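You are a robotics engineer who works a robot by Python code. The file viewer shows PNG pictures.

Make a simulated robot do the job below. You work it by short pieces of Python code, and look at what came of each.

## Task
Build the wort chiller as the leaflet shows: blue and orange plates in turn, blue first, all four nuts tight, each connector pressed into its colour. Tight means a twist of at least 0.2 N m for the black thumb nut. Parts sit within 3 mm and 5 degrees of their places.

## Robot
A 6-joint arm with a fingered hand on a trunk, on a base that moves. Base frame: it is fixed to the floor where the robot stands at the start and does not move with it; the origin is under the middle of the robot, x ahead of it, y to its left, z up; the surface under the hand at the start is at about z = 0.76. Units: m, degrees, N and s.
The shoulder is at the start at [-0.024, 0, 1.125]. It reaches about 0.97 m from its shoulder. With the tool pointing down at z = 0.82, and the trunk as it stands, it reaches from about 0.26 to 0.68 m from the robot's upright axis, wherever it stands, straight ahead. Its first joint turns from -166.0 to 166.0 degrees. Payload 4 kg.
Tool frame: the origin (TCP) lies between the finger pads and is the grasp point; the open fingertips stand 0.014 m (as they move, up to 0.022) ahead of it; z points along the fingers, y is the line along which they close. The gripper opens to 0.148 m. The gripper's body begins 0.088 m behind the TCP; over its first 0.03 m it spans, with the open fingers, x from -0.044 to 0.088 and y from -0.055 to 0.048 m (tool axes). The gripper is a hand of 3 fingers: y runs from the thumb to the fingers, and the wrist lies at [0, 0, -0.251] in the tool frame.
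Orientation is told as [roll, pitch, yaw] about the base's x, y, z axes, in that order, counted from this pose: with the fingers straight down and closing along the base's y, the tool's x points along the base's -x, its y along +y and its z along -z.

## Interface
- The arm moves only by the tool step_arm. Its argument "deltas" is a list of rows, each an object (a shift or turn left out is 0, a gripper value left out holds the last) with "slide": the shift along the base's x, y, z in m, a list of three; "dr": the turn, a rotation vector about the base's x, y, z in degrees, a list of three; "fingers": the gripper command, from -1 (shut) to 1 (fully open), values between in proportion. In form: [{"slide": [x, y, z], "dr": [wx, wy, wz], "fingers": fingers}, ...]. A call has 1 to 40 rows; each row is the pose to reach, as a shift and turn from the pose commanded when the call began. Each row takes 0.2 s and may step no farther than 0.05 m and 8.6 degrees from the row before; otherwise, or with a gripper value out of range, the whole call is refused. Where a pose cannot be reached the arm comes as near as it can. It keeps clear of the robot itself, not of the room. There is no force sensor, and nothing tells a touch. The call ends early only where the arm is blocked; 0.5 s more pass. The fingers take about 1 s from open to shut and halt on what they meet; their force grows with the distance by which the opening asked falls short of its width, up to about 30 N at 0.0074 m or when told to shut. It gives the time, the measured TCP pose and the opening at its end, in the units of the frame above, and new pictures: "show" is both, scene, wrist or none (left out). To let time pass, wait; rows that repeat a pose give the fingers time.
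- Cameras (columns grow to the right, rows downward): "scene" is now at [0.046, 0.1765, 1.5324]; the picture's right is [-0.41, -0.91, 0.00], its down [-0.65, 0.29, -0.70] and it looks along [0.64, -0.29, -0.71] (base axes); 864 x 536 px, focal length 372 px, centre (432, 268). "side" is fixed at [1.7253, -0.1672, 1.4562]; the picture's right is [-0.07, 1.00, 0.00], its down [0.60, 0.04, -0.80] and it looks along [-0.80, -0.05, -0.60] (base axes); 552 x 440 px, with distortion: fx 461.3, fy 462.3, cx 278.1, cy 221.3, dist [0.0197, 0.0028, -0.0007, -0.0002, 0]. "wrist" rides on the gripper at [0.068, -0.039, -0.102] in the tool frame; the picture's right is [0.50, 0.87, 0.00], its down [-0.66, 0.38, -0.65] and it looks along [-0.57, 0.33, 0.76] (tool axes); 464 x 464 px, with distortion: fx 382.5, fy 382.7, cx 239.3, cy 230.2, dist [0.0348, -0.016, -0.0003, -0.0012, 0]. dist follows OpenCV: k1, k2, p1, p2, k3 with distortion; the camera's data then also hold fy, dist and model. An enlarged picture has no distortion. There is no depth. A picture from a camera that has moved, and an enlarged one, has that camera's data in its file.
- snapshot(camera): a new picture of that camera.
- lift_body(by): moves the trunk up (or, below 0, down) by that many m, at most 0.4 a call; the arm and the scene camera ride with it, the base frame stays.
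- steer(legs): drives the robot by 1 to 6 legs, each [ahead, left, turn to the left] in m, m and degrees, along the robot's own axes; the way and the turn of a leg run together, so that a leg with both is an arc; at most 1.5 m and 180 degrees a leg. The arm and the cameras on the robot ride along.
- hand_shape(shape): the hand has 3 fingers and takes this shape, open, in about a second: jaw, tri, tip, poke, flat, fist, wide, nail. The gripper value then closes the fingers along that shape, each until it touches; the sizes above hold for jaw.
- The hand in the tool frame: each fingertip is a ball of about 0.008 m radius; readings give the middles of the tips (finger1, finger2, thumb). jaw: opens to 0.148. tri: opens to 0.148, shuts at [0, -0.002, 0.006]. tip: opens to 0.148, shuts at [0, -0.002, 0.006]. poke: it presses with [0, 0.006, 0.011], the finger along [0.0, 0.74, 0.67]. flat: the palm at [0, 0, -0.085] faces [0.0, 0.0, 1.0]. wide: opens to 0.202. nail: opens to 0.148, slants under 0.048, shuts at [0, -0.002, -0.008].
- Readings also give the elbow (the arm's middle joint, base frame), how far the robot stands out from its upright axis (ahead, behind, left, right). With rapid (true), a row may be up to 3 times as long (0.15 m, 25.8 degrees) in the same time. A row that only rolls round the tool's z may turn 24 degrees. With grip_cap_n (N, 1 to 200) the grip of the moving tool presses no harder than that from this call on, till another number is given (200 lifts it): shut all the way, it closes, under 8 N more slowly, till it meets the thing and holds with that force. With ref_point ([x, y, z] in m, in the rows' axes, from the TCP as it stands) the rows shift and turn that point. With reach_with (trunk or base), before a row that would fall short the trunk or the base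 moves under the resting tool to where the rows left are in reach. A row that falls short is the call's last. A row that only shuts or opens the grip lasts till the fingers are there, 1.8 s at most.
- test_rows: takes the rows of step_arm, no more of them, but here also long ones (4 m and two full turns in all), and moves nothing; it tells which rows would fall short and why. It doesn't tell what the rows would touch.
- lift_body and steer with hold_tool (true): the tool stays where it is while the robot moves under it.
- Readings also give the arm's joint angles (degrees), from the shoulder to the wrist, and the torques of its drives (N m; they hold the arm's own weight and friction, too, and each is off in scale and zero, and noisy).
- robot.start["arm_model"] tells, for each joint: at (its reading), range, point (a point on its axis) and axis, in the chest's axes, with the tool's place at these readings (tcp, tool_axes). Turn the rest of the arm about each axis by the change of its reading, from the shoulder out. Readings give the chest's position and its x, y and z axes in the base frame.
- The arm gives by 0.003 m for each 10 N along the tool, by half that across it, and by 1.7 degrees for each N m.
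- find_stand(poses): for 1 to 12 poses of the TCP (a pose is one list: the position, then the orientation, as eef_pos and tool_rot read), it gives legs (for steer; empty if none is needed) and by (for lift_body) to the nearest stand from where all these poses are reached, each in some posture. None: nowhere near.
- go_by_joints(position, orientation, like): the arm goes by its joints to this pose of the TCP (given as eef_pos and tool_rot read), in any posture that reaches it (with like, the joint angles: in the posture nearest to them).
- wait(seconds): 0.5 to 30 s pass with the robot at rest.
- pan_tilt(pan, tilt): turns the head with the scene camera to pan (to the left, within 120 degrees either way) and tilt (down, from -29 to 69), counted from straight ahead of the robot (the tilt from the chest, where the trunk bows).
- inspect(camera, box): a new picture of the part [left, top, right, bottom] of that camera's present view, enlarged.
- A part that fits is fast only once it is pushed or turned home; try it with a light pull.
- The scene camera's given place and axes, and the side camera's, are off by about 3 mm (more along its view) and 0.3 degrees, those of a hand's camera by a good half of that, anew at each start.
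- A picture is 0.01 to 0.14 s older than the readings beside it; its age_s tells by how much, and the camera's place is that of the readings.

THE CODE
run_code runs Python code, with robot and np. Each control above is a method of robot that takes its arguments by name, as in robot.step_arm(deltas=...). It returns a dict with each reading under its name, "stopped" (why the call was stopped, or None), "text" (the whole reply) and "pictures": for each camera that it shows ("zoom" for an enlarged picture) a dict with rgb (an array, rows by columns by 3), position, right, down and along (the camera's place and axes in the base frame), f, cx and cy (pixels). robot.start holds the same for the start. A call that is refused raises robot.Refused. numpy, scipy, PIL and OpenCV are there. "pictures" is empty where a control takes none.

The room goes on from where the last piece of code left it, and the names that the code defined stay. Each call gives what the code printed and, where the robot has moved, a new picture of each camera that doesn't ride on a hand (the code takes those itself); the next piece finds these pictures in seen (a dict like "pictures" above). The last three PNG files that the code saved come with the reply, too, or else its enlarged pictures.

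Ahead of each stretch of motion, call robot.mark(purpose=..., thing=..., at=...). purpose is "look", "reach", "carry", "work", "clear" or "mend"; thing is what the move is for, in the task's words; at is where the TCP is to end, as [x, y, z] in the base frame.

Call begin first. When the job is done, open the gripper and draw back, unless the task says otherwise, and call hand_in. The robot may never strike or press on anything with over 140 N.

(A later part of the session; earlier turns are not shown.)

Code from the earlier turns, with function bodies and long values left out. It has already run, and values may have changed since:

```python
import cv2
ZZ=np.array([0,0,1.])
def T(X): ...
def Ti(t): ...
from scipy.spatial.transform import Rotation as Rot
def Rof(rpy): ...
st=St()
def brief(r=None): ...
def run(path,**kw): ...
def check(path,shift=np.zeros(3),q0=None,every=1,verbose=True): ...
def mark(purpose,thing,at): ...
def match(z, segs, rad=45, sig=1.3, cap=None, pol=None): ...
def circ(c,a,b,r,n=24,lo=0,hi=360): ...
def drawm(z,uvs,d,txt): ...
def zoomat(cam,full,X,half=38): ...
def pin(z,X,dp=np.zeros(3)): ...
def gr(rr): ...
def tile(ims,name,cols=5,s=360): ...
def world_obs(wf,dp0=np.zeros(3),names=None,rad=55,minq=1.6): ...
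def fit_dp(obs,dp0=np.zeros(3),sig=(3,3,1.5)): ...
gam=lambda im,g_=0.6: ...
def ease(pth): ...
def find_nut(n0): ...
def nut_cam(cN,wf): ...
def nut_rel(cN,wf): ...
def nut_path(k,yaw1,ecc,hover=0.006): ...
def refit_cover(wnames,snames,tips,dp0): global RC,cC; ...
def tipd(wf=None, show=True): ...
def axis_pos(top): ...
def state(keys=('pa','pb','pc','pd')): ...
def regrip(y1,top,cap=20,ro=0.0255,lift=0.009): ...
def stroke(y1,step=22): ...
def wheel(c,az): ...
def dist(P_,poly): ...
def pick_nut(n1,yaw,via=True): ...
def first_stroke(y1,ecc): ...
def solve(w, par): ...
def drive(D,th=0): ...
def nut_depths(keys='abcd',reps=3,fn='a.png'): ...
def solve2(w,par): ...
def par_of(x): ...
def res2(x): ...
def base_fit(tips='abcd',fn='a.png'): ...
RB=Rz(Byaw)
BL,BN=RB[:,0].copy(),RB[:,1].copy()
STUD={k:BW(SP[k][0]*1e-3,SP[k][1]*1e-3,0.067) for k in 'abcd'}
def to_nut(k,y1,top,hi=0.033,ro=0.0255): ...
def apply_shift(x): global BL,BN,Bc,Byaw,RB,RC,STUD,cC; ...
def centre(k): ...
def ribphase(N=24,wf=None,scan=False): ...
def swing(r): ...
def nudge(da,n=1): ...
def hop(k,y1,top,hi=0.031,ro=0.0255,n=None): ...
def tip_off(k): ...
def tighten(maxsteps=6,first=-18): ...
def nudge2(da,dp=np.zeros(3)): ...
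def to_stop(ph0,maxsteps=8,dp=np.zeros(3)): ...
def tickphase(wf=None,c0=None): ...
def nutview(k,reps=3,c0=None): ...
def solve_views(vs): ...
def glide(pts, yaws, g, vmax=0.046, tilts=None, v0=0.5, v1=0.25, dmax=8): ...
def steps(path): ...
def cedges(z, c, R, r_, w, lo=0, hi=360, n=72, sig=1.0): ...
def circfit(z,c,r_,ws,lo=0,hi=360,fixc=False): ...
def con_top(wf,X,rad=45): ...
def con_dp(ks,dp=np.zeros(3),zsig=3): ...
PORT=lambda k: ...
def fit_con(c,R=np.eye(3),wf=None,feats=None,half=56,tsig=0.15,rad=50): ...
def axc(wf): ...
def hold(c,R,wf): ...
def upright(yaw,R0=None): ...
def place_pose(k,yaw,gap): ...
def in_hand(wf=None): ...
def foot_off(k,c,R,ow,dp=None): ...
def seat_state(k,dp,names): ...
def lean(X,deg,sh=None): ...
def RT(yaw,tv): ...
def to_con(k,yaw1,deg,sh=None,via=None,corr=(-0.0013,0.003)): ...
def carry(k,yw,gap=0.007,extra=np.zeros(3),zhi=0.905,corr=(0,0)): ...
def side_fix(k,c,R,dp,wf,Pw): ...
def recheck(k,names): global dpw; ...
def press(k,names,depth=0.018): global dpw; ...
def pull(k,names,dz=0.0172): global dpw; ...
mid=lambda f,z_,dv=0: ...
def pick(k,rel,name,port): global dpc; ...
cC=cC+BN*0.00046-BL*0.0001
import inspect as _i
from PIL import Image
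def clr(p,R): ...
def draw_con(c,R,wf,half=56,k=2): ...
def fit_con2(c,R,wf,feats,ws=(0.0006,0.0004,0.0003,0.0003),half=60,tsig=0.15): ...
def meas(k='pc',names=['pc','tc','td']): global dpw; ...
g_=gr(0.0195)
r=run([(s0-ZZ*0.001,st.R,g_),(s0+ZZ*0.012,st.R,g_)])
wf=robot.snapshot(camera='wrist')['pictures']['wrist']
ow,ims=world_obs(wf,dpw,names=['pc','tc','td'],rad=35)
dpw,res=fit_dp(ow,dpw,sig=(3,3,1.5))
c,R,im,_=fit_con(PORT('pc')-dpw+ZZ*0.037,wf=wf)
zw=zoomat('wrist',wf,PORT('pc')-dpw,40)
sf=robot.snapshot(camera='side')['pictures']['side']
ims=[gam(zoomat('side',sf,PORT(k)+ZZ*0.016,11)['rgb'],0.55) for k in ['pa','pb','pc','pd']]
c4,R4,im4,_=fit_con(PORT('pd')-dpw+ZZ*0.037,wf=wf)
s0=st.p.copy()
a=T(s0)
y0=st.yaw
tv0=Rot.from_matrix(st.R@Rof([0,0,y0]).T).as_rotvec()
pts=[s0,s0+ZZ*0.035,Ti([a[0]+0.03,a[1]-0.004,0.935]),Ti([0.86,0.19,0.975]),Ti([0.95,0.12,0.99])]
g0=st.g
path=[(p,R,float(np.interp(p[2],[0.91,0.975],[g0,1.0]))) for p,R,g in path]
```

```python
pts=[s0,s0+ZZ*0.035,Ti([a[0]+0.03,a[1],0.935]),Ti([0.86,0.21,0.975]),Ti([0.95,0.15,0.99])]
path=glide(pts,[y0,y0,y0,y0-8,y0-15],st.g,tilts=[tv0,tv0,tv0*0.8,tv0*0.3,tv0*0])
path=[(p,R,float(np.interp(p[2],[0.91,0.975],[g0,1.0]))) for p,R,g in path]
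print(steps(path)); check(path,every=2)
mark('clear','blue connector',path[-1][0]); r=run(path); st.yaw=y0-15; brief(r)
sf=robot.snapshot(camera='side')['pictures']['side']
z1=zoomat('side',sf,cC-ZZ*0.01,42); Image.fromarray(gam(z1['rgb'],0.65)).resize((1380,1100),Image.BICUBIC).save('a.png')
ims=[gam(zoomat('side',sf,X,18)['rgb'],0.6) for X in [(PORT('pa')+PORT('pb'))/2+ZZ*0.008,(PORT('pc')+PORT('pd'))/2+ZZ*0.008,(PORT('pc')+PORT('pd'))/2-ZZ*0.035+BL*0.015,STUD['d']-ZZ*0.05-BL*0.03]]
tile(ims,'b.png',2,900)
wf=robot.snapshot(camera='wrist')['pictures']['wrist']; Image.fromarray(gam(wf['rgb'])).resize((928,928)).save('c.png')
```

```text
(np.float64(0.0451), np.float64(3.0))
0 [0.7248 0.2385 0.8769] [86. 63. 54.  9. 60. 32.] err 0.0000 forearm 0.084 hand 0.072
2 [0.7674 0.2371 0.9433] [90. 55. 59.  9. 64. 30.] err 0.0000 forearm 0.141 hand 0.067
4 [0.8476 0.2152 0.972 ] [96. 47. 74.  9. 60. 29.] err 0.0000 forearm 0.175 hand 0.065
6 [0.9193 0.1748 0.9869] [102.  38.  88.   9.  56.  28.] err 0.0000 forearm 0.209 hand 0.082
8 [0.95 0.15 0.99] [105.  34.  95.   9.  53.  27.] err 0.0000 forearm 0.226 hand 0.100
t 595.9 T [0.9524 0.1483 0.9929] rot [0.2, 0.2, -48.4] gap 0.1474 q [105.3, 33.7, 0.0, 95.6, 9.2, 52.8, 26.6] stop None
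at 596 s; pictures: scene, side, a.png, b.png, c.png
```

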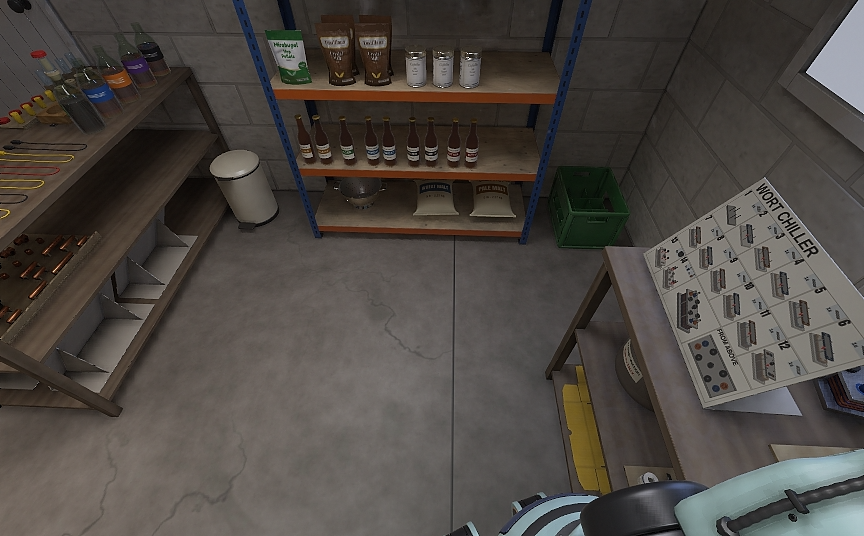

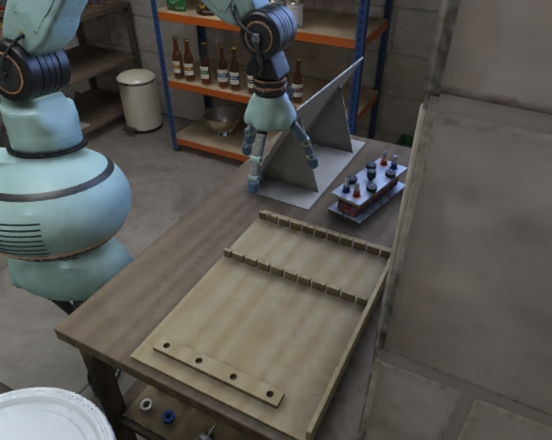

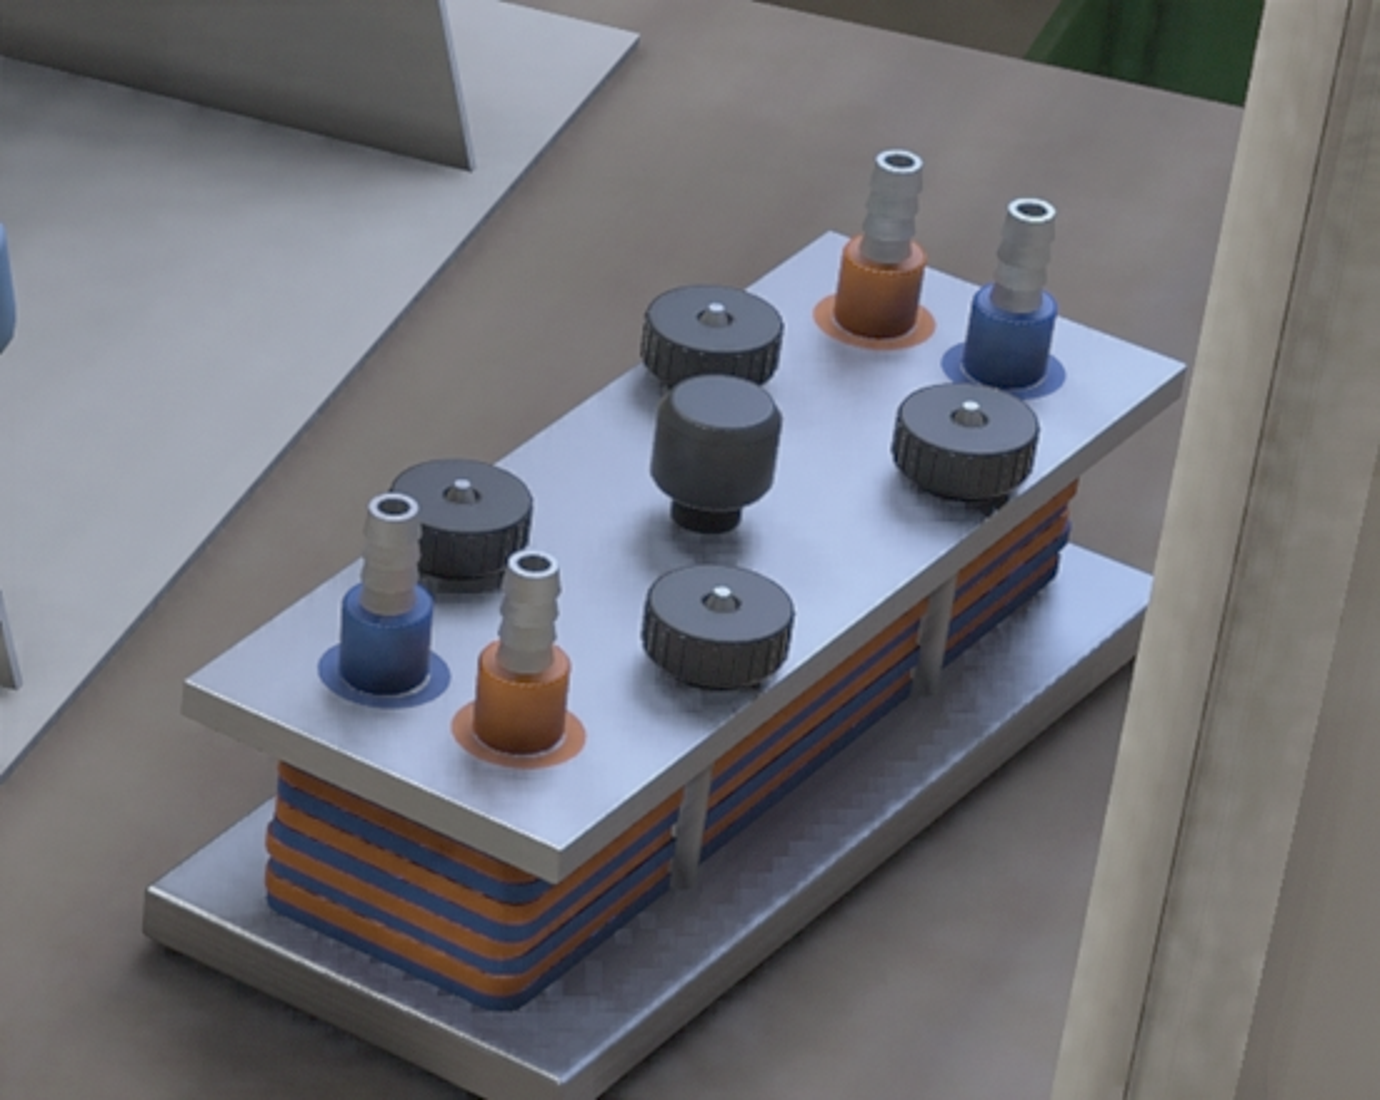

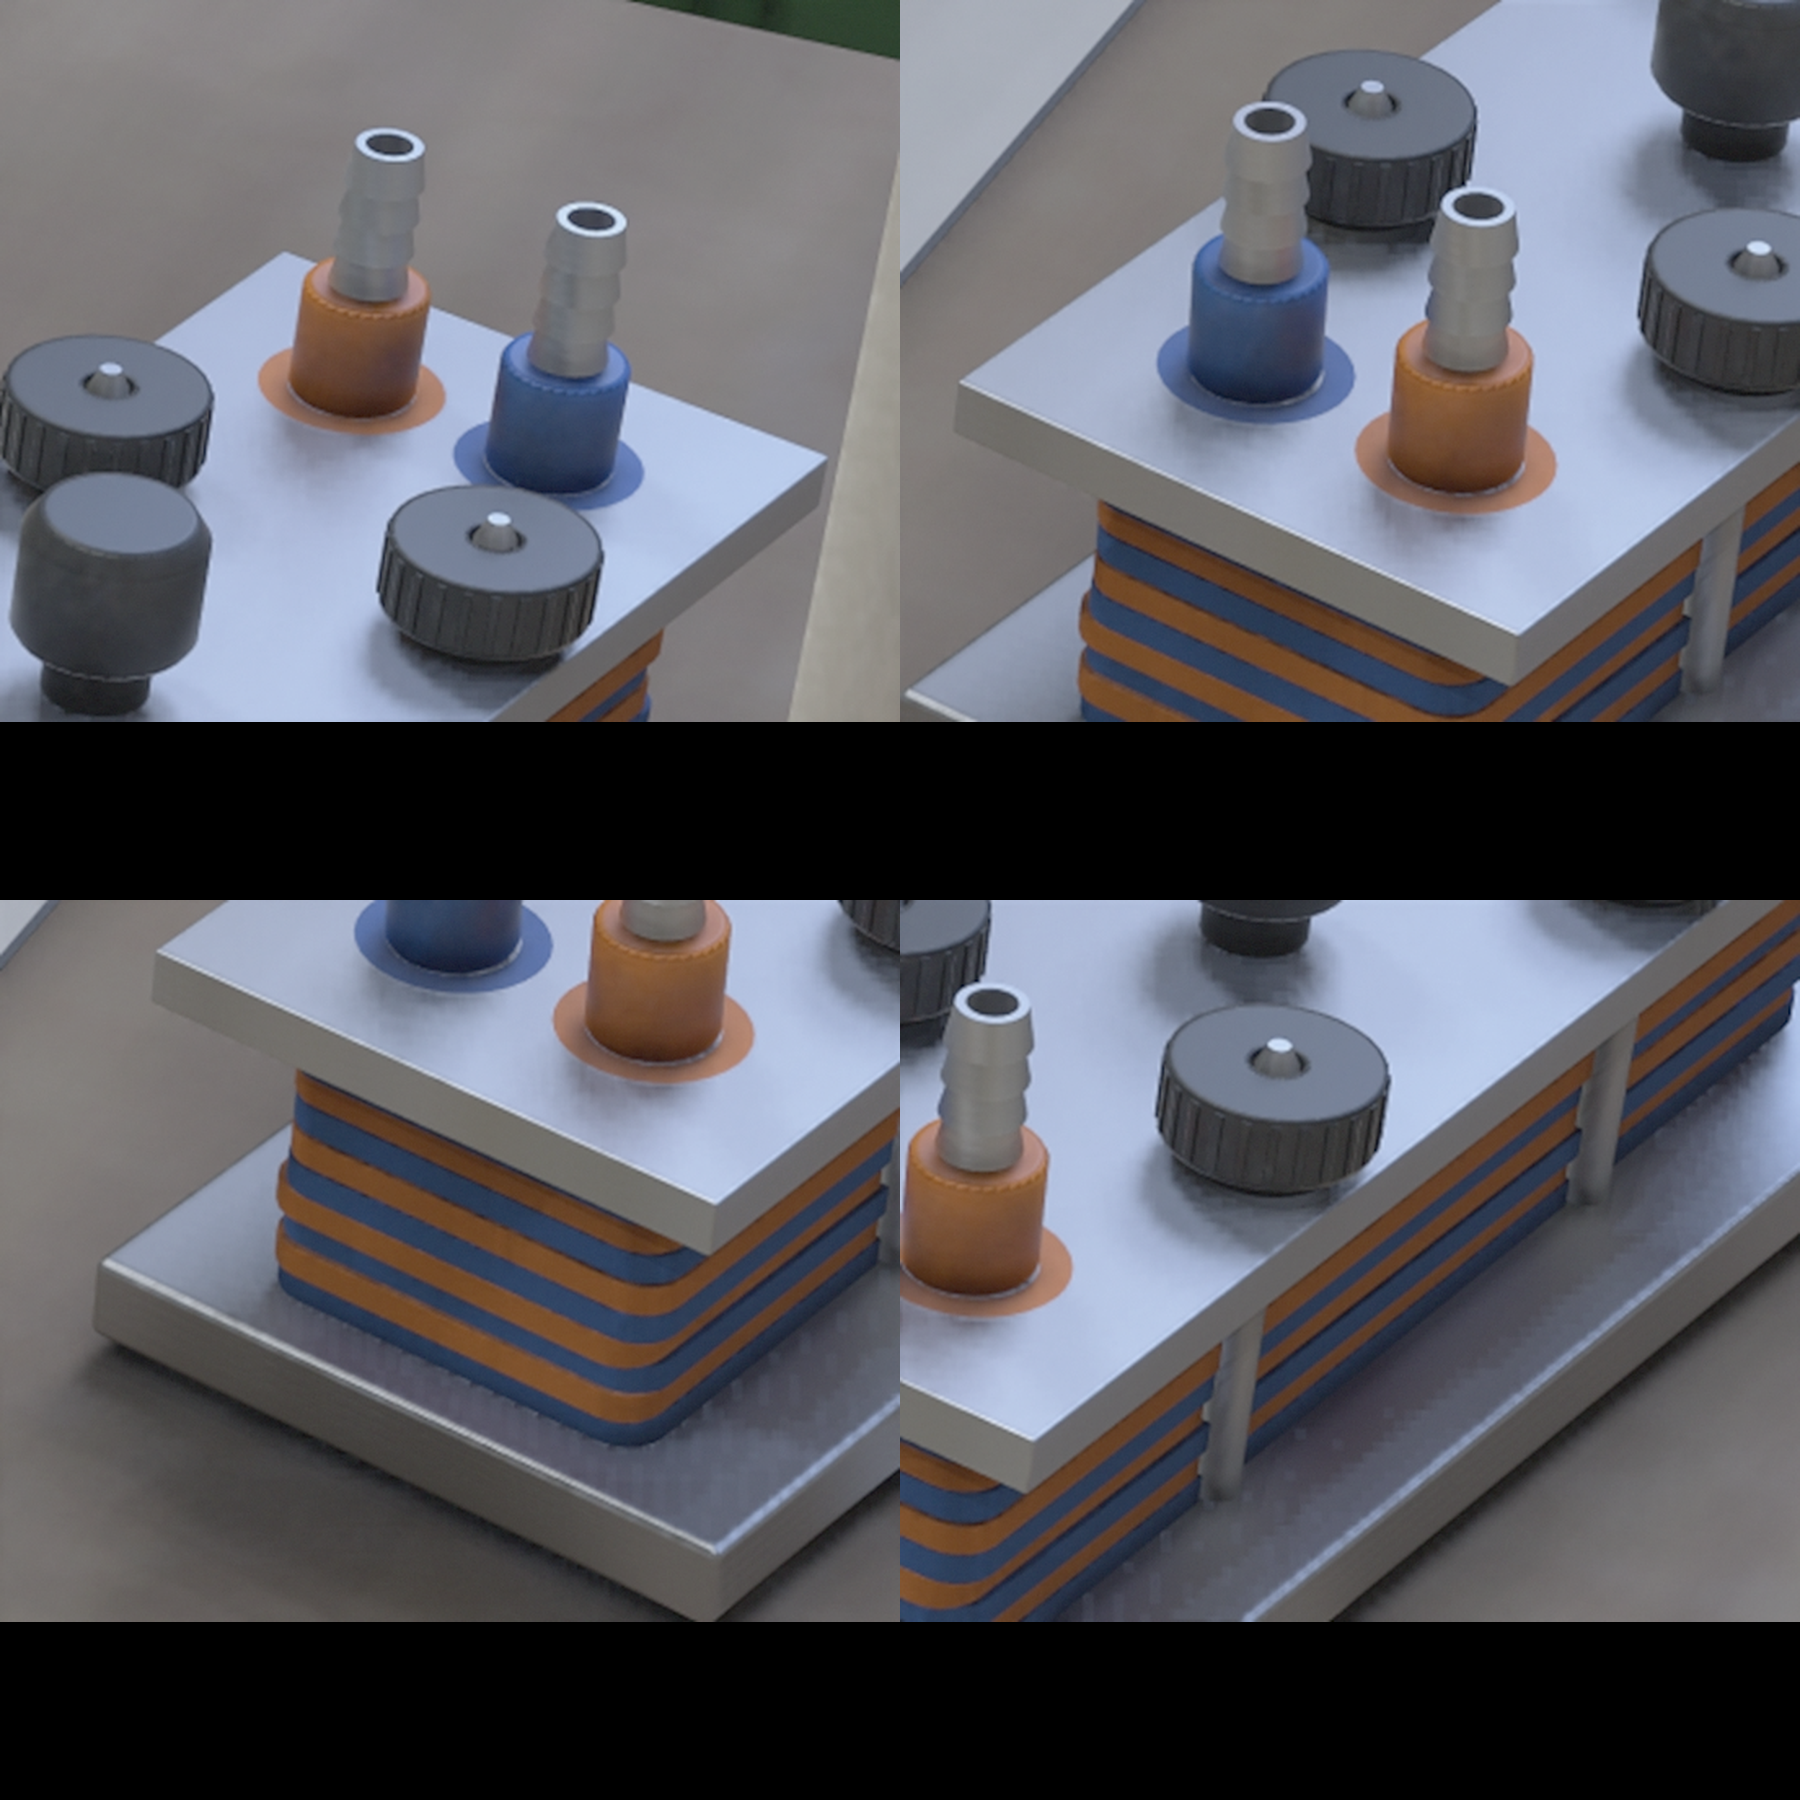

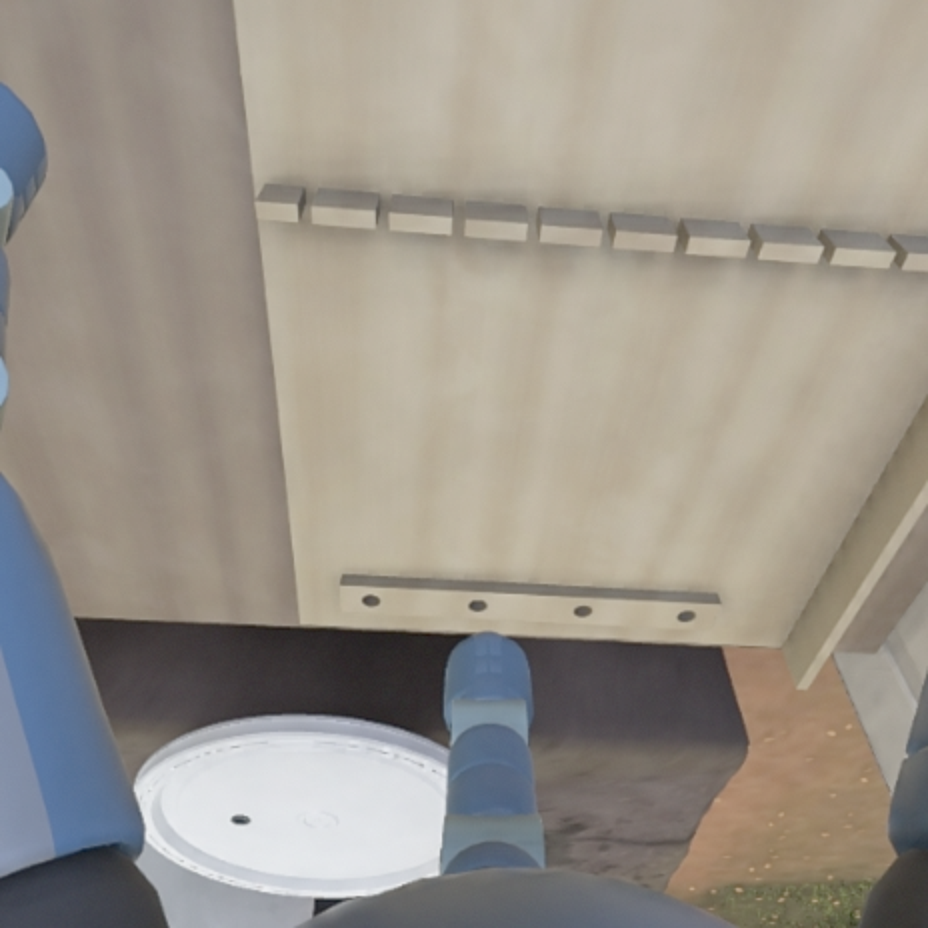

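```python
z=robot.inspect(camera='scene',box=[630,170,864,420])['pictures']['zoom']; Image.fromarray(z['rgb']).resize((z['rgb'].shape[1]*2,z['rgb'].shape[0]*2),Image.BICUBIC).save('a.png')
sf=robot.snapshot(camera='side')['pictures']['side']; ims=[]
for k in ['pa','pb','pc','pd']:
    zs=zoomat('side',sf,PORT(k)+ZZ*0.018,14)
    d0,q0,uv0=match(zs,[circ(PORT(k),BL,BN,0.0125)],rad=14,sig=0.9)
    d1,q1,uv1=match(zs,[circ(PORT(k)+ZZ*0.037,BL,BN,r_) for r_ in (0.0032,0.0044)],rad=24,sig=0.9)
    s=np.linalg.norm(pin(zs,PORT(k)+zs['right']*0.001)-pin(zs,PORT(k)))
    print(k,'top against upright seated place, mm in the picture (right, down):',np.round((d1-d0)/s,2),'q %.1f %.1f'%(q0,q1))
    ims.append(drawm(dict(zs,rgb=drawm(dict(zs,rgb=gam(zs['rgb'],0.7)),uv0,d0,'')),uv1,d1,k))
tile(ims,'b.png',4,450)
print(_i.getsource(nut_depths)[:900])
```

```text
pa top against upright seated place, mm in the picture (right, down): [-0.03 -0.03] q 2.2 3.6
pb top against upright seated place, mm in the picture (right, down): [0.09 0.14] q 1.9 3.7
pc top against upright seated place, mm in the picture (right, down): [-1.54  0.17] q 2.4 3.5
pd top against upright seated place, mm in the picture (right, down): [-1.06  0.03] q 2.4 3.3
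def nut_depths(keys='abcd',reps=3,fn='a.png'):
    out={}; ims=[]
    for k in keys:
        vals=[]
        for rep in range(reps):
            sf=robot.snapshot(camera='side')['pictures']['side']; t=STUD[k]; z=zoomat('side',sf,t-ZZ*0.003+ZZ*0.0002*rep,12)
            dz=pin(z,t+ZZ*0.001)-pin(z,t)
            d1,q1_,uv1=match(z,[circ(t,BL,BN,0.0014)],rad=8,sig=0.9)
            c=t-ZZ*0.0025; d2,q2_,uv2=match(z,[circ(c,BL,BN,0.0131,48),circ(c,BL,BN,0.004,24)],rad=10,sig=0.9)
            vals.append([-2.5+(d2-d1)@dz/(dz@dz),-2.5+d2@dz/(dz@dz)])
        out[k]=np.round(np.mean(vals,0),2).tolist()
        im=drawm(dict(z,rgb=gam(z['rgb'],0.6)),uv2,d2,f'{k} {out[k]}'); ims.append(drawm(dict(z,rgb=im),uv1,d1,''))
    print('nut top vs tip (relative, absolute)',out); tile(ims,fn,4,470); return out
at 596 s; pictures: a.png, b.png
```

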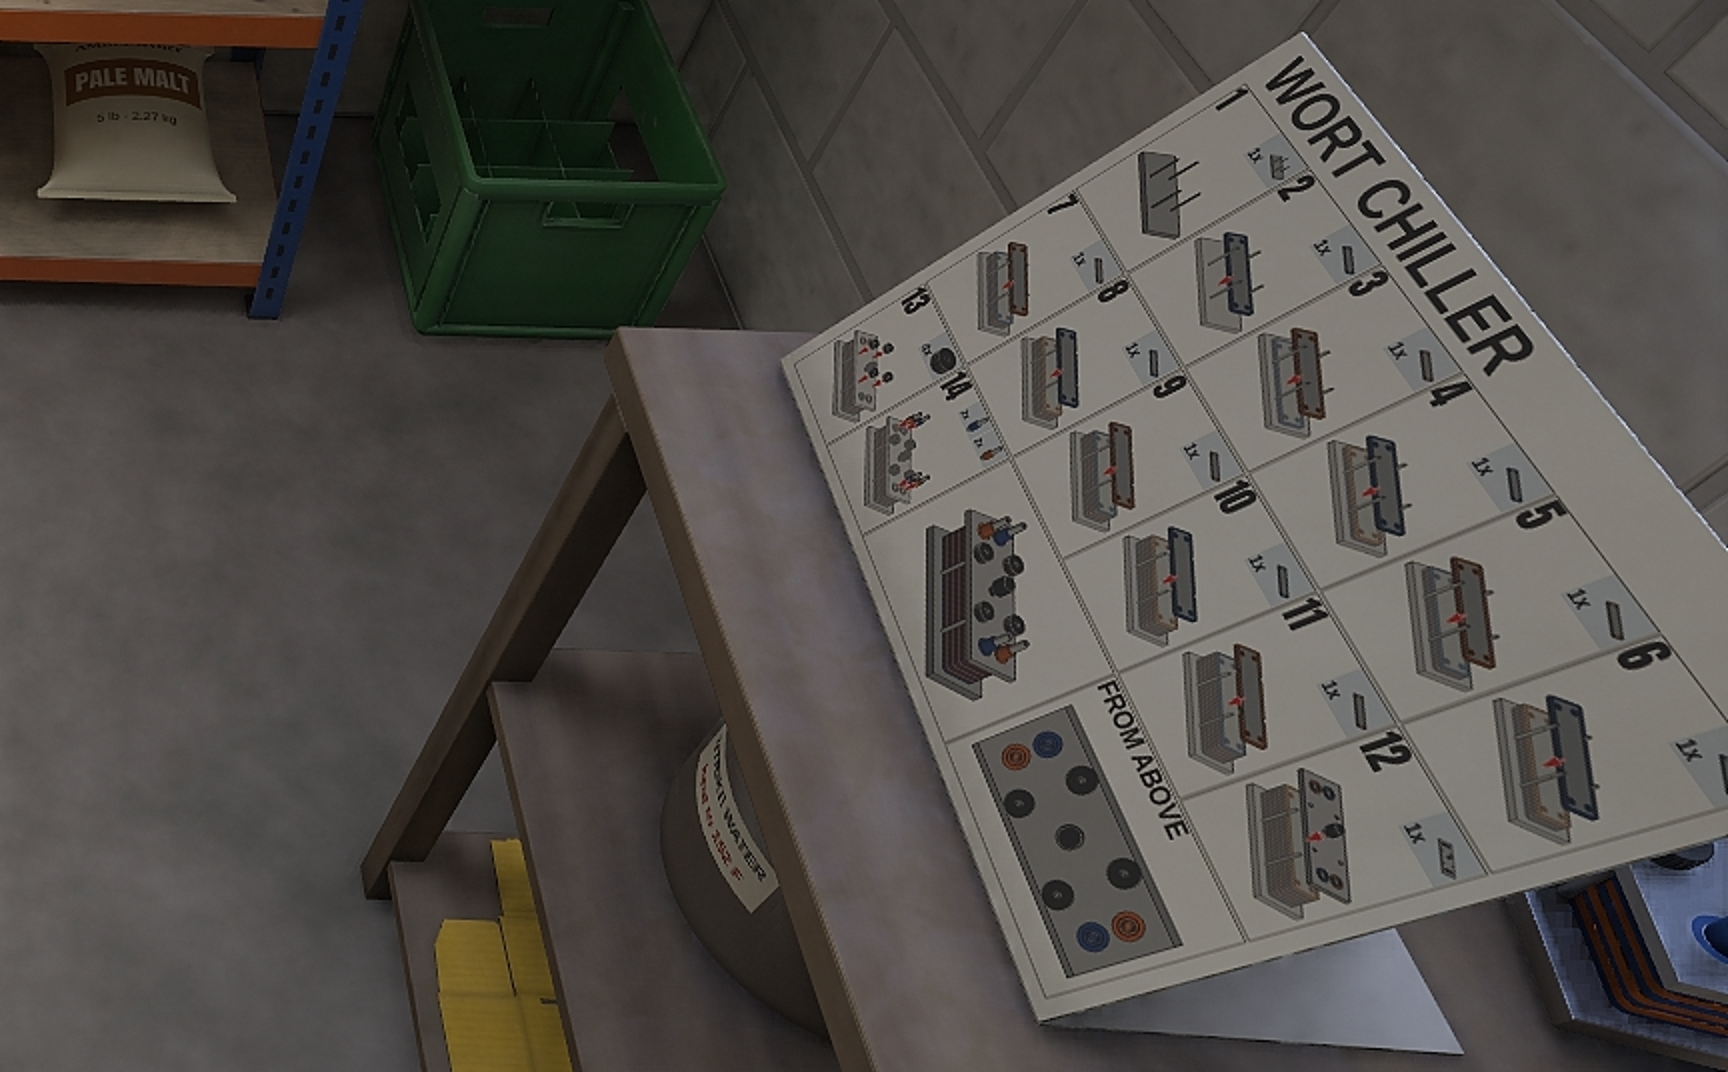

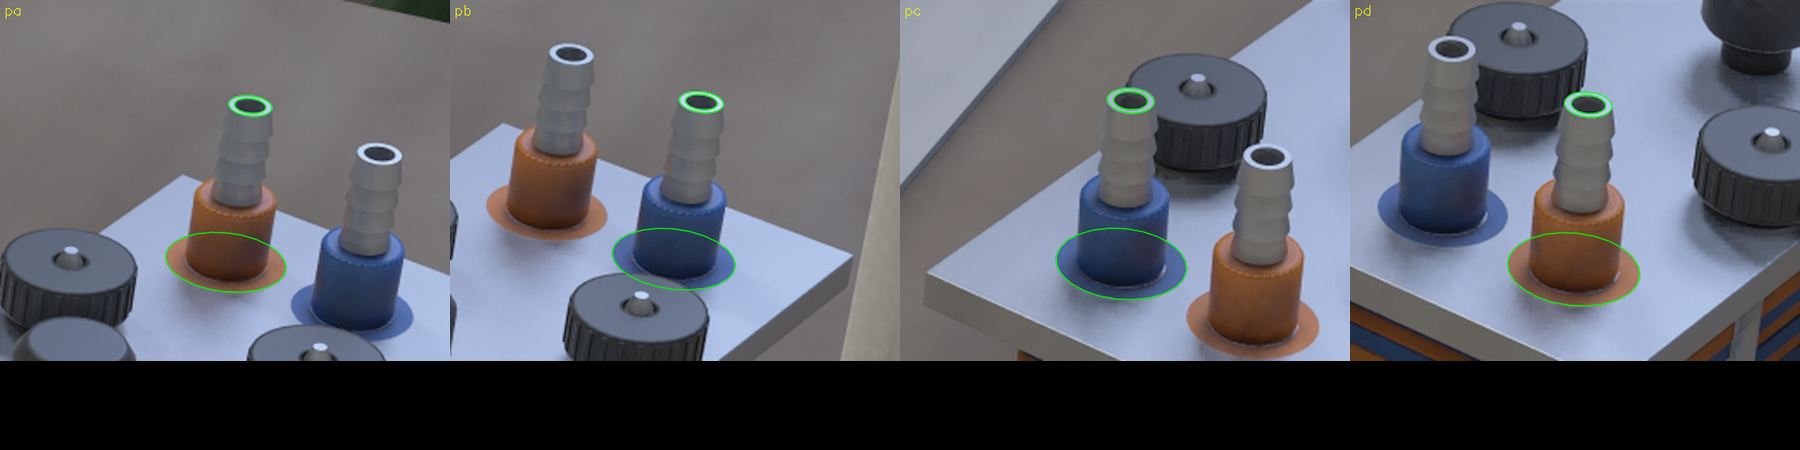

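```python
import os,glob
print(os.getcwd()); fs=sorted(glob.glob('*_wrist.png')+glob.glob('*/*_wrist.png')); print(len(fs),fs[-5:]); print(os.listdir('.')[:20], len(os.listdir('.')))
p_=robot.snapshot(camera='wrist'); print(p_['text'][:600]); print({k:v for k,v in p_['pictures']['wrist'].items() if k!='rgb'})
```

```text
/workdir/runs/start0
404 ['pics/978_wrist.png', 'pics/982_wrist.png', 'pics/987_wrist.png', 'pics/991_wrist.png', 'pics/996_wrist.png']
['now.json', '.link', 'm.jpg', '.new', 'a.png', '.mark', 'c.png', '.shown', 'printed.txt', 'pics', 'm.png', 'b.png'] 12
taken
{'position': array([ 0.8618, -0.2114,  1.0966]), 'right': array([0.3144, 0.9492, 0.0049]), 'down': array([ 0.7176, -0.2411,  0.6533]), 'along': array([ 0.6213, -0.2019, -0.7571]), 'f': 382.5, 'cx': 239.3, 'cy': 230.2, 'fy': 382.7, 'dist': array([ 0.0348, -0.016 , -0.0003, -0.0012,  0.    ]), 'model': 'radial', 'age_s': 0.045}
at 596 s; pictures: none, as the robot has not moved
```

```python
fs=sorted(glob.glob('pics/*_wrist.png'),key=lambda f:int(os.path.basename(f).split('_')[0]))
last=fs[-56:]; ims=[]
for f in last:
    im=np.array(Image.open(f).convert('RGB')); im=gam(im).copy(); cv2.putText(im,os.path.basename(f).split('_')[0],(5,40),0,1.4,(255,255,0),3); ims.append(im)
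tile(ims,'a.png',8,232)
```

```text
at 596 s; pictures: a.png
```

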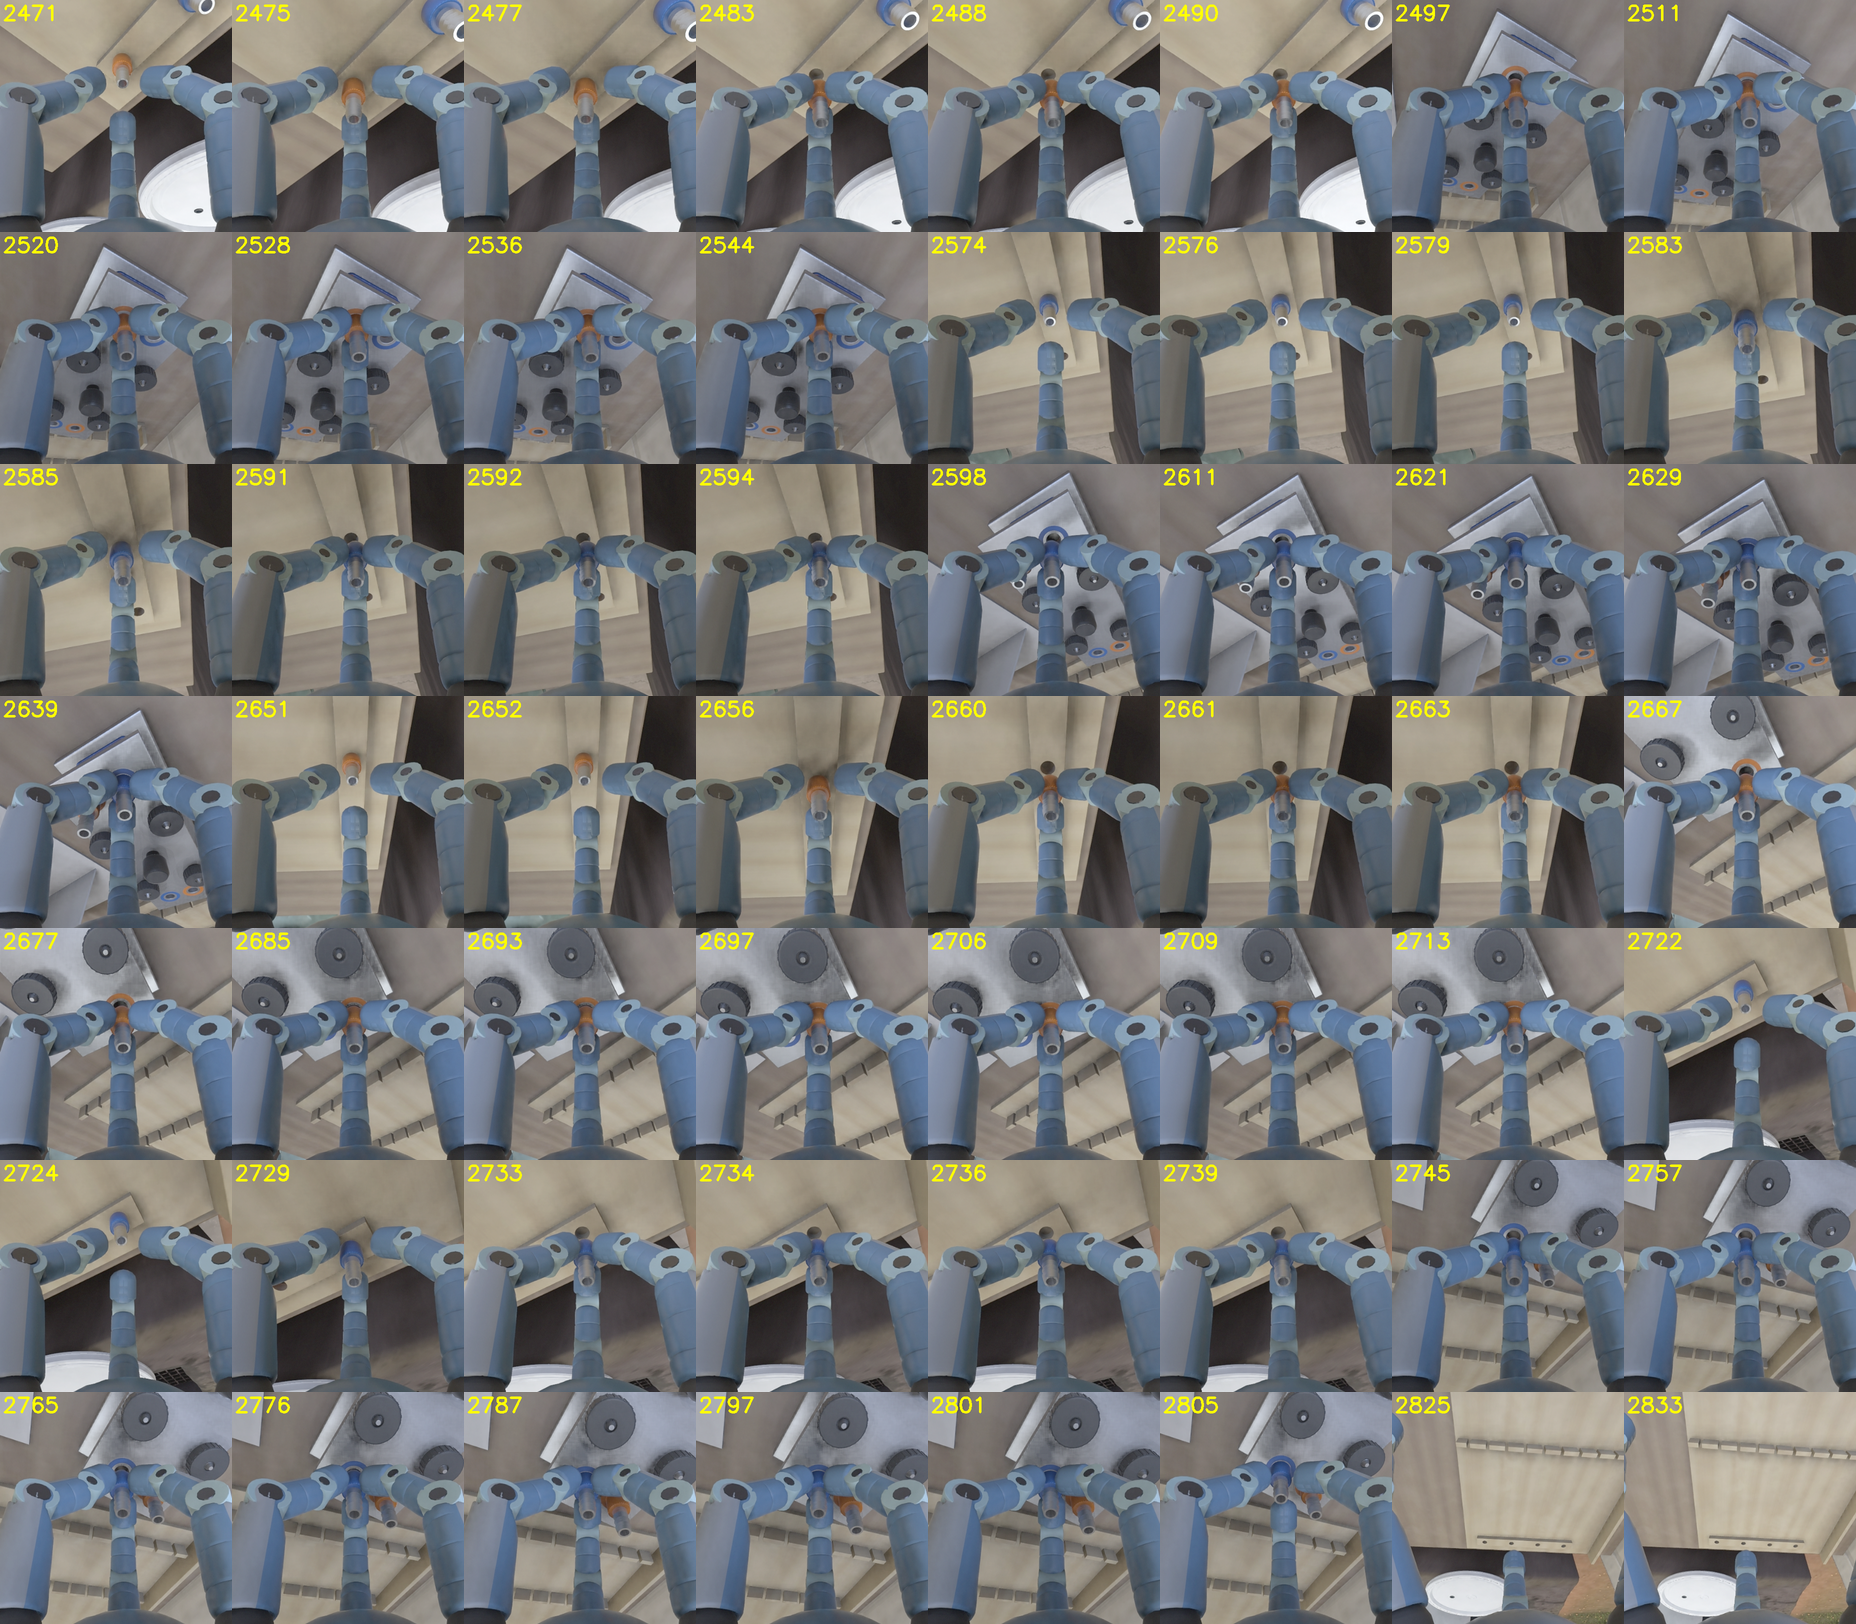

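```python
ims=[]
for n in [2520,2528,2536,2544,2621,2629,2639,2697,2709,2787,2797,2805]:
    f=[g for g in (f'pics/{n+i}_zoom.png' for i in (1,2)) if os.path.exists(g)]
    if not f: print(n,'none'); continue
    im=gam(np.array(Image.open(f[0]).convert('RGB')),0.6).copy(); cv2.putText(im,str(n),(5,440),0,1.2,(255,255,0),2); ims.append(im)
tile(ims,'a.png',4,464)
```

```text
at 596 s; pictures: a.png
```

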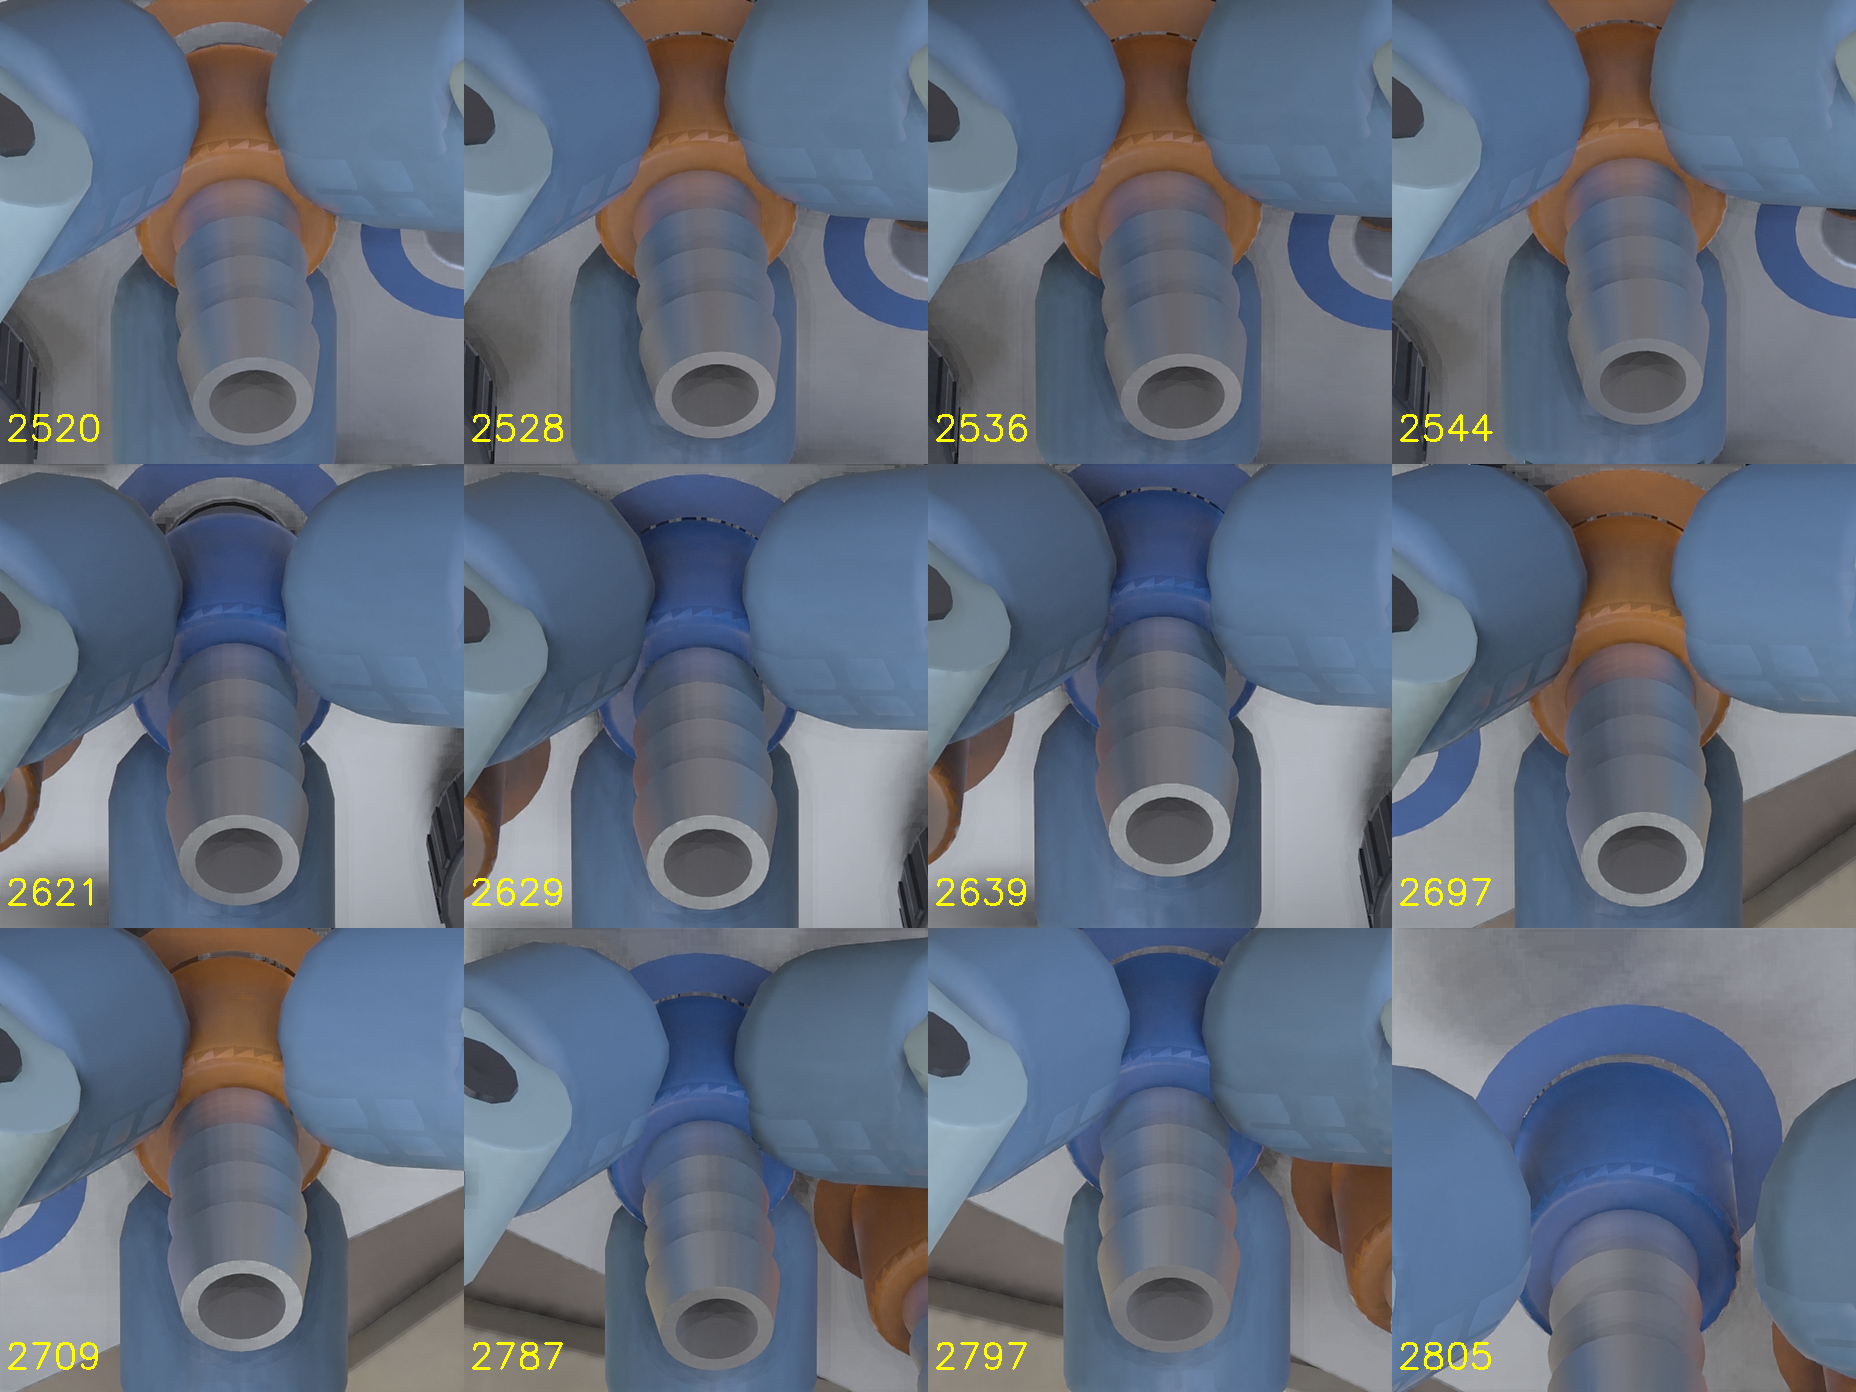

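```python
o=nut_depths('abcd',4,'a.png'); brief(st.r)
```

```text
nut top vs tip (relative, absolute) {'a': [-2.57, -2.43], 'b': [-2.83, -2.81], 'c': [-2.55, -2.35], 'd': [-2.51, -2.4]}
t 595.9 T [0.9524 0.1483 0.9929] rot [0.2, 0.2, -48.4] gap 0.1474 q [105.3, 33.7, 0.0, 95.6, 9.2, 52.8, 26.6] stop None
at 596 s; pictures: a.png
```

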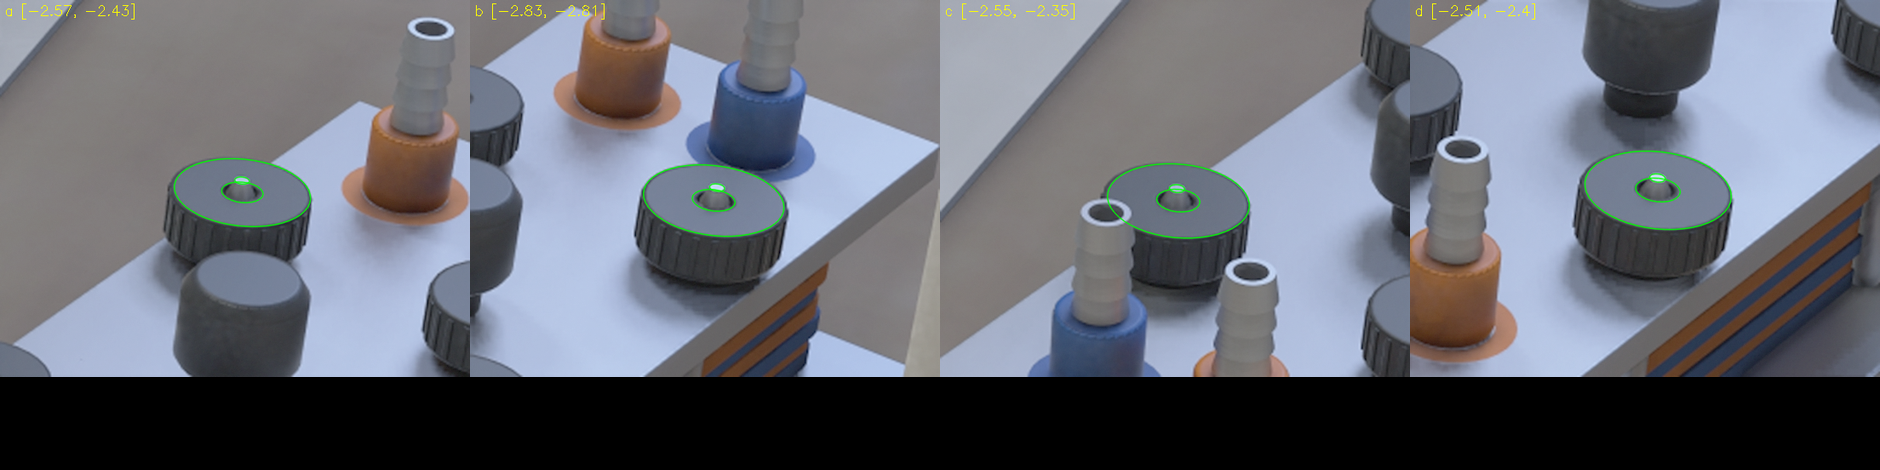

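Request:
hand_in()

```text
Handed in.
```

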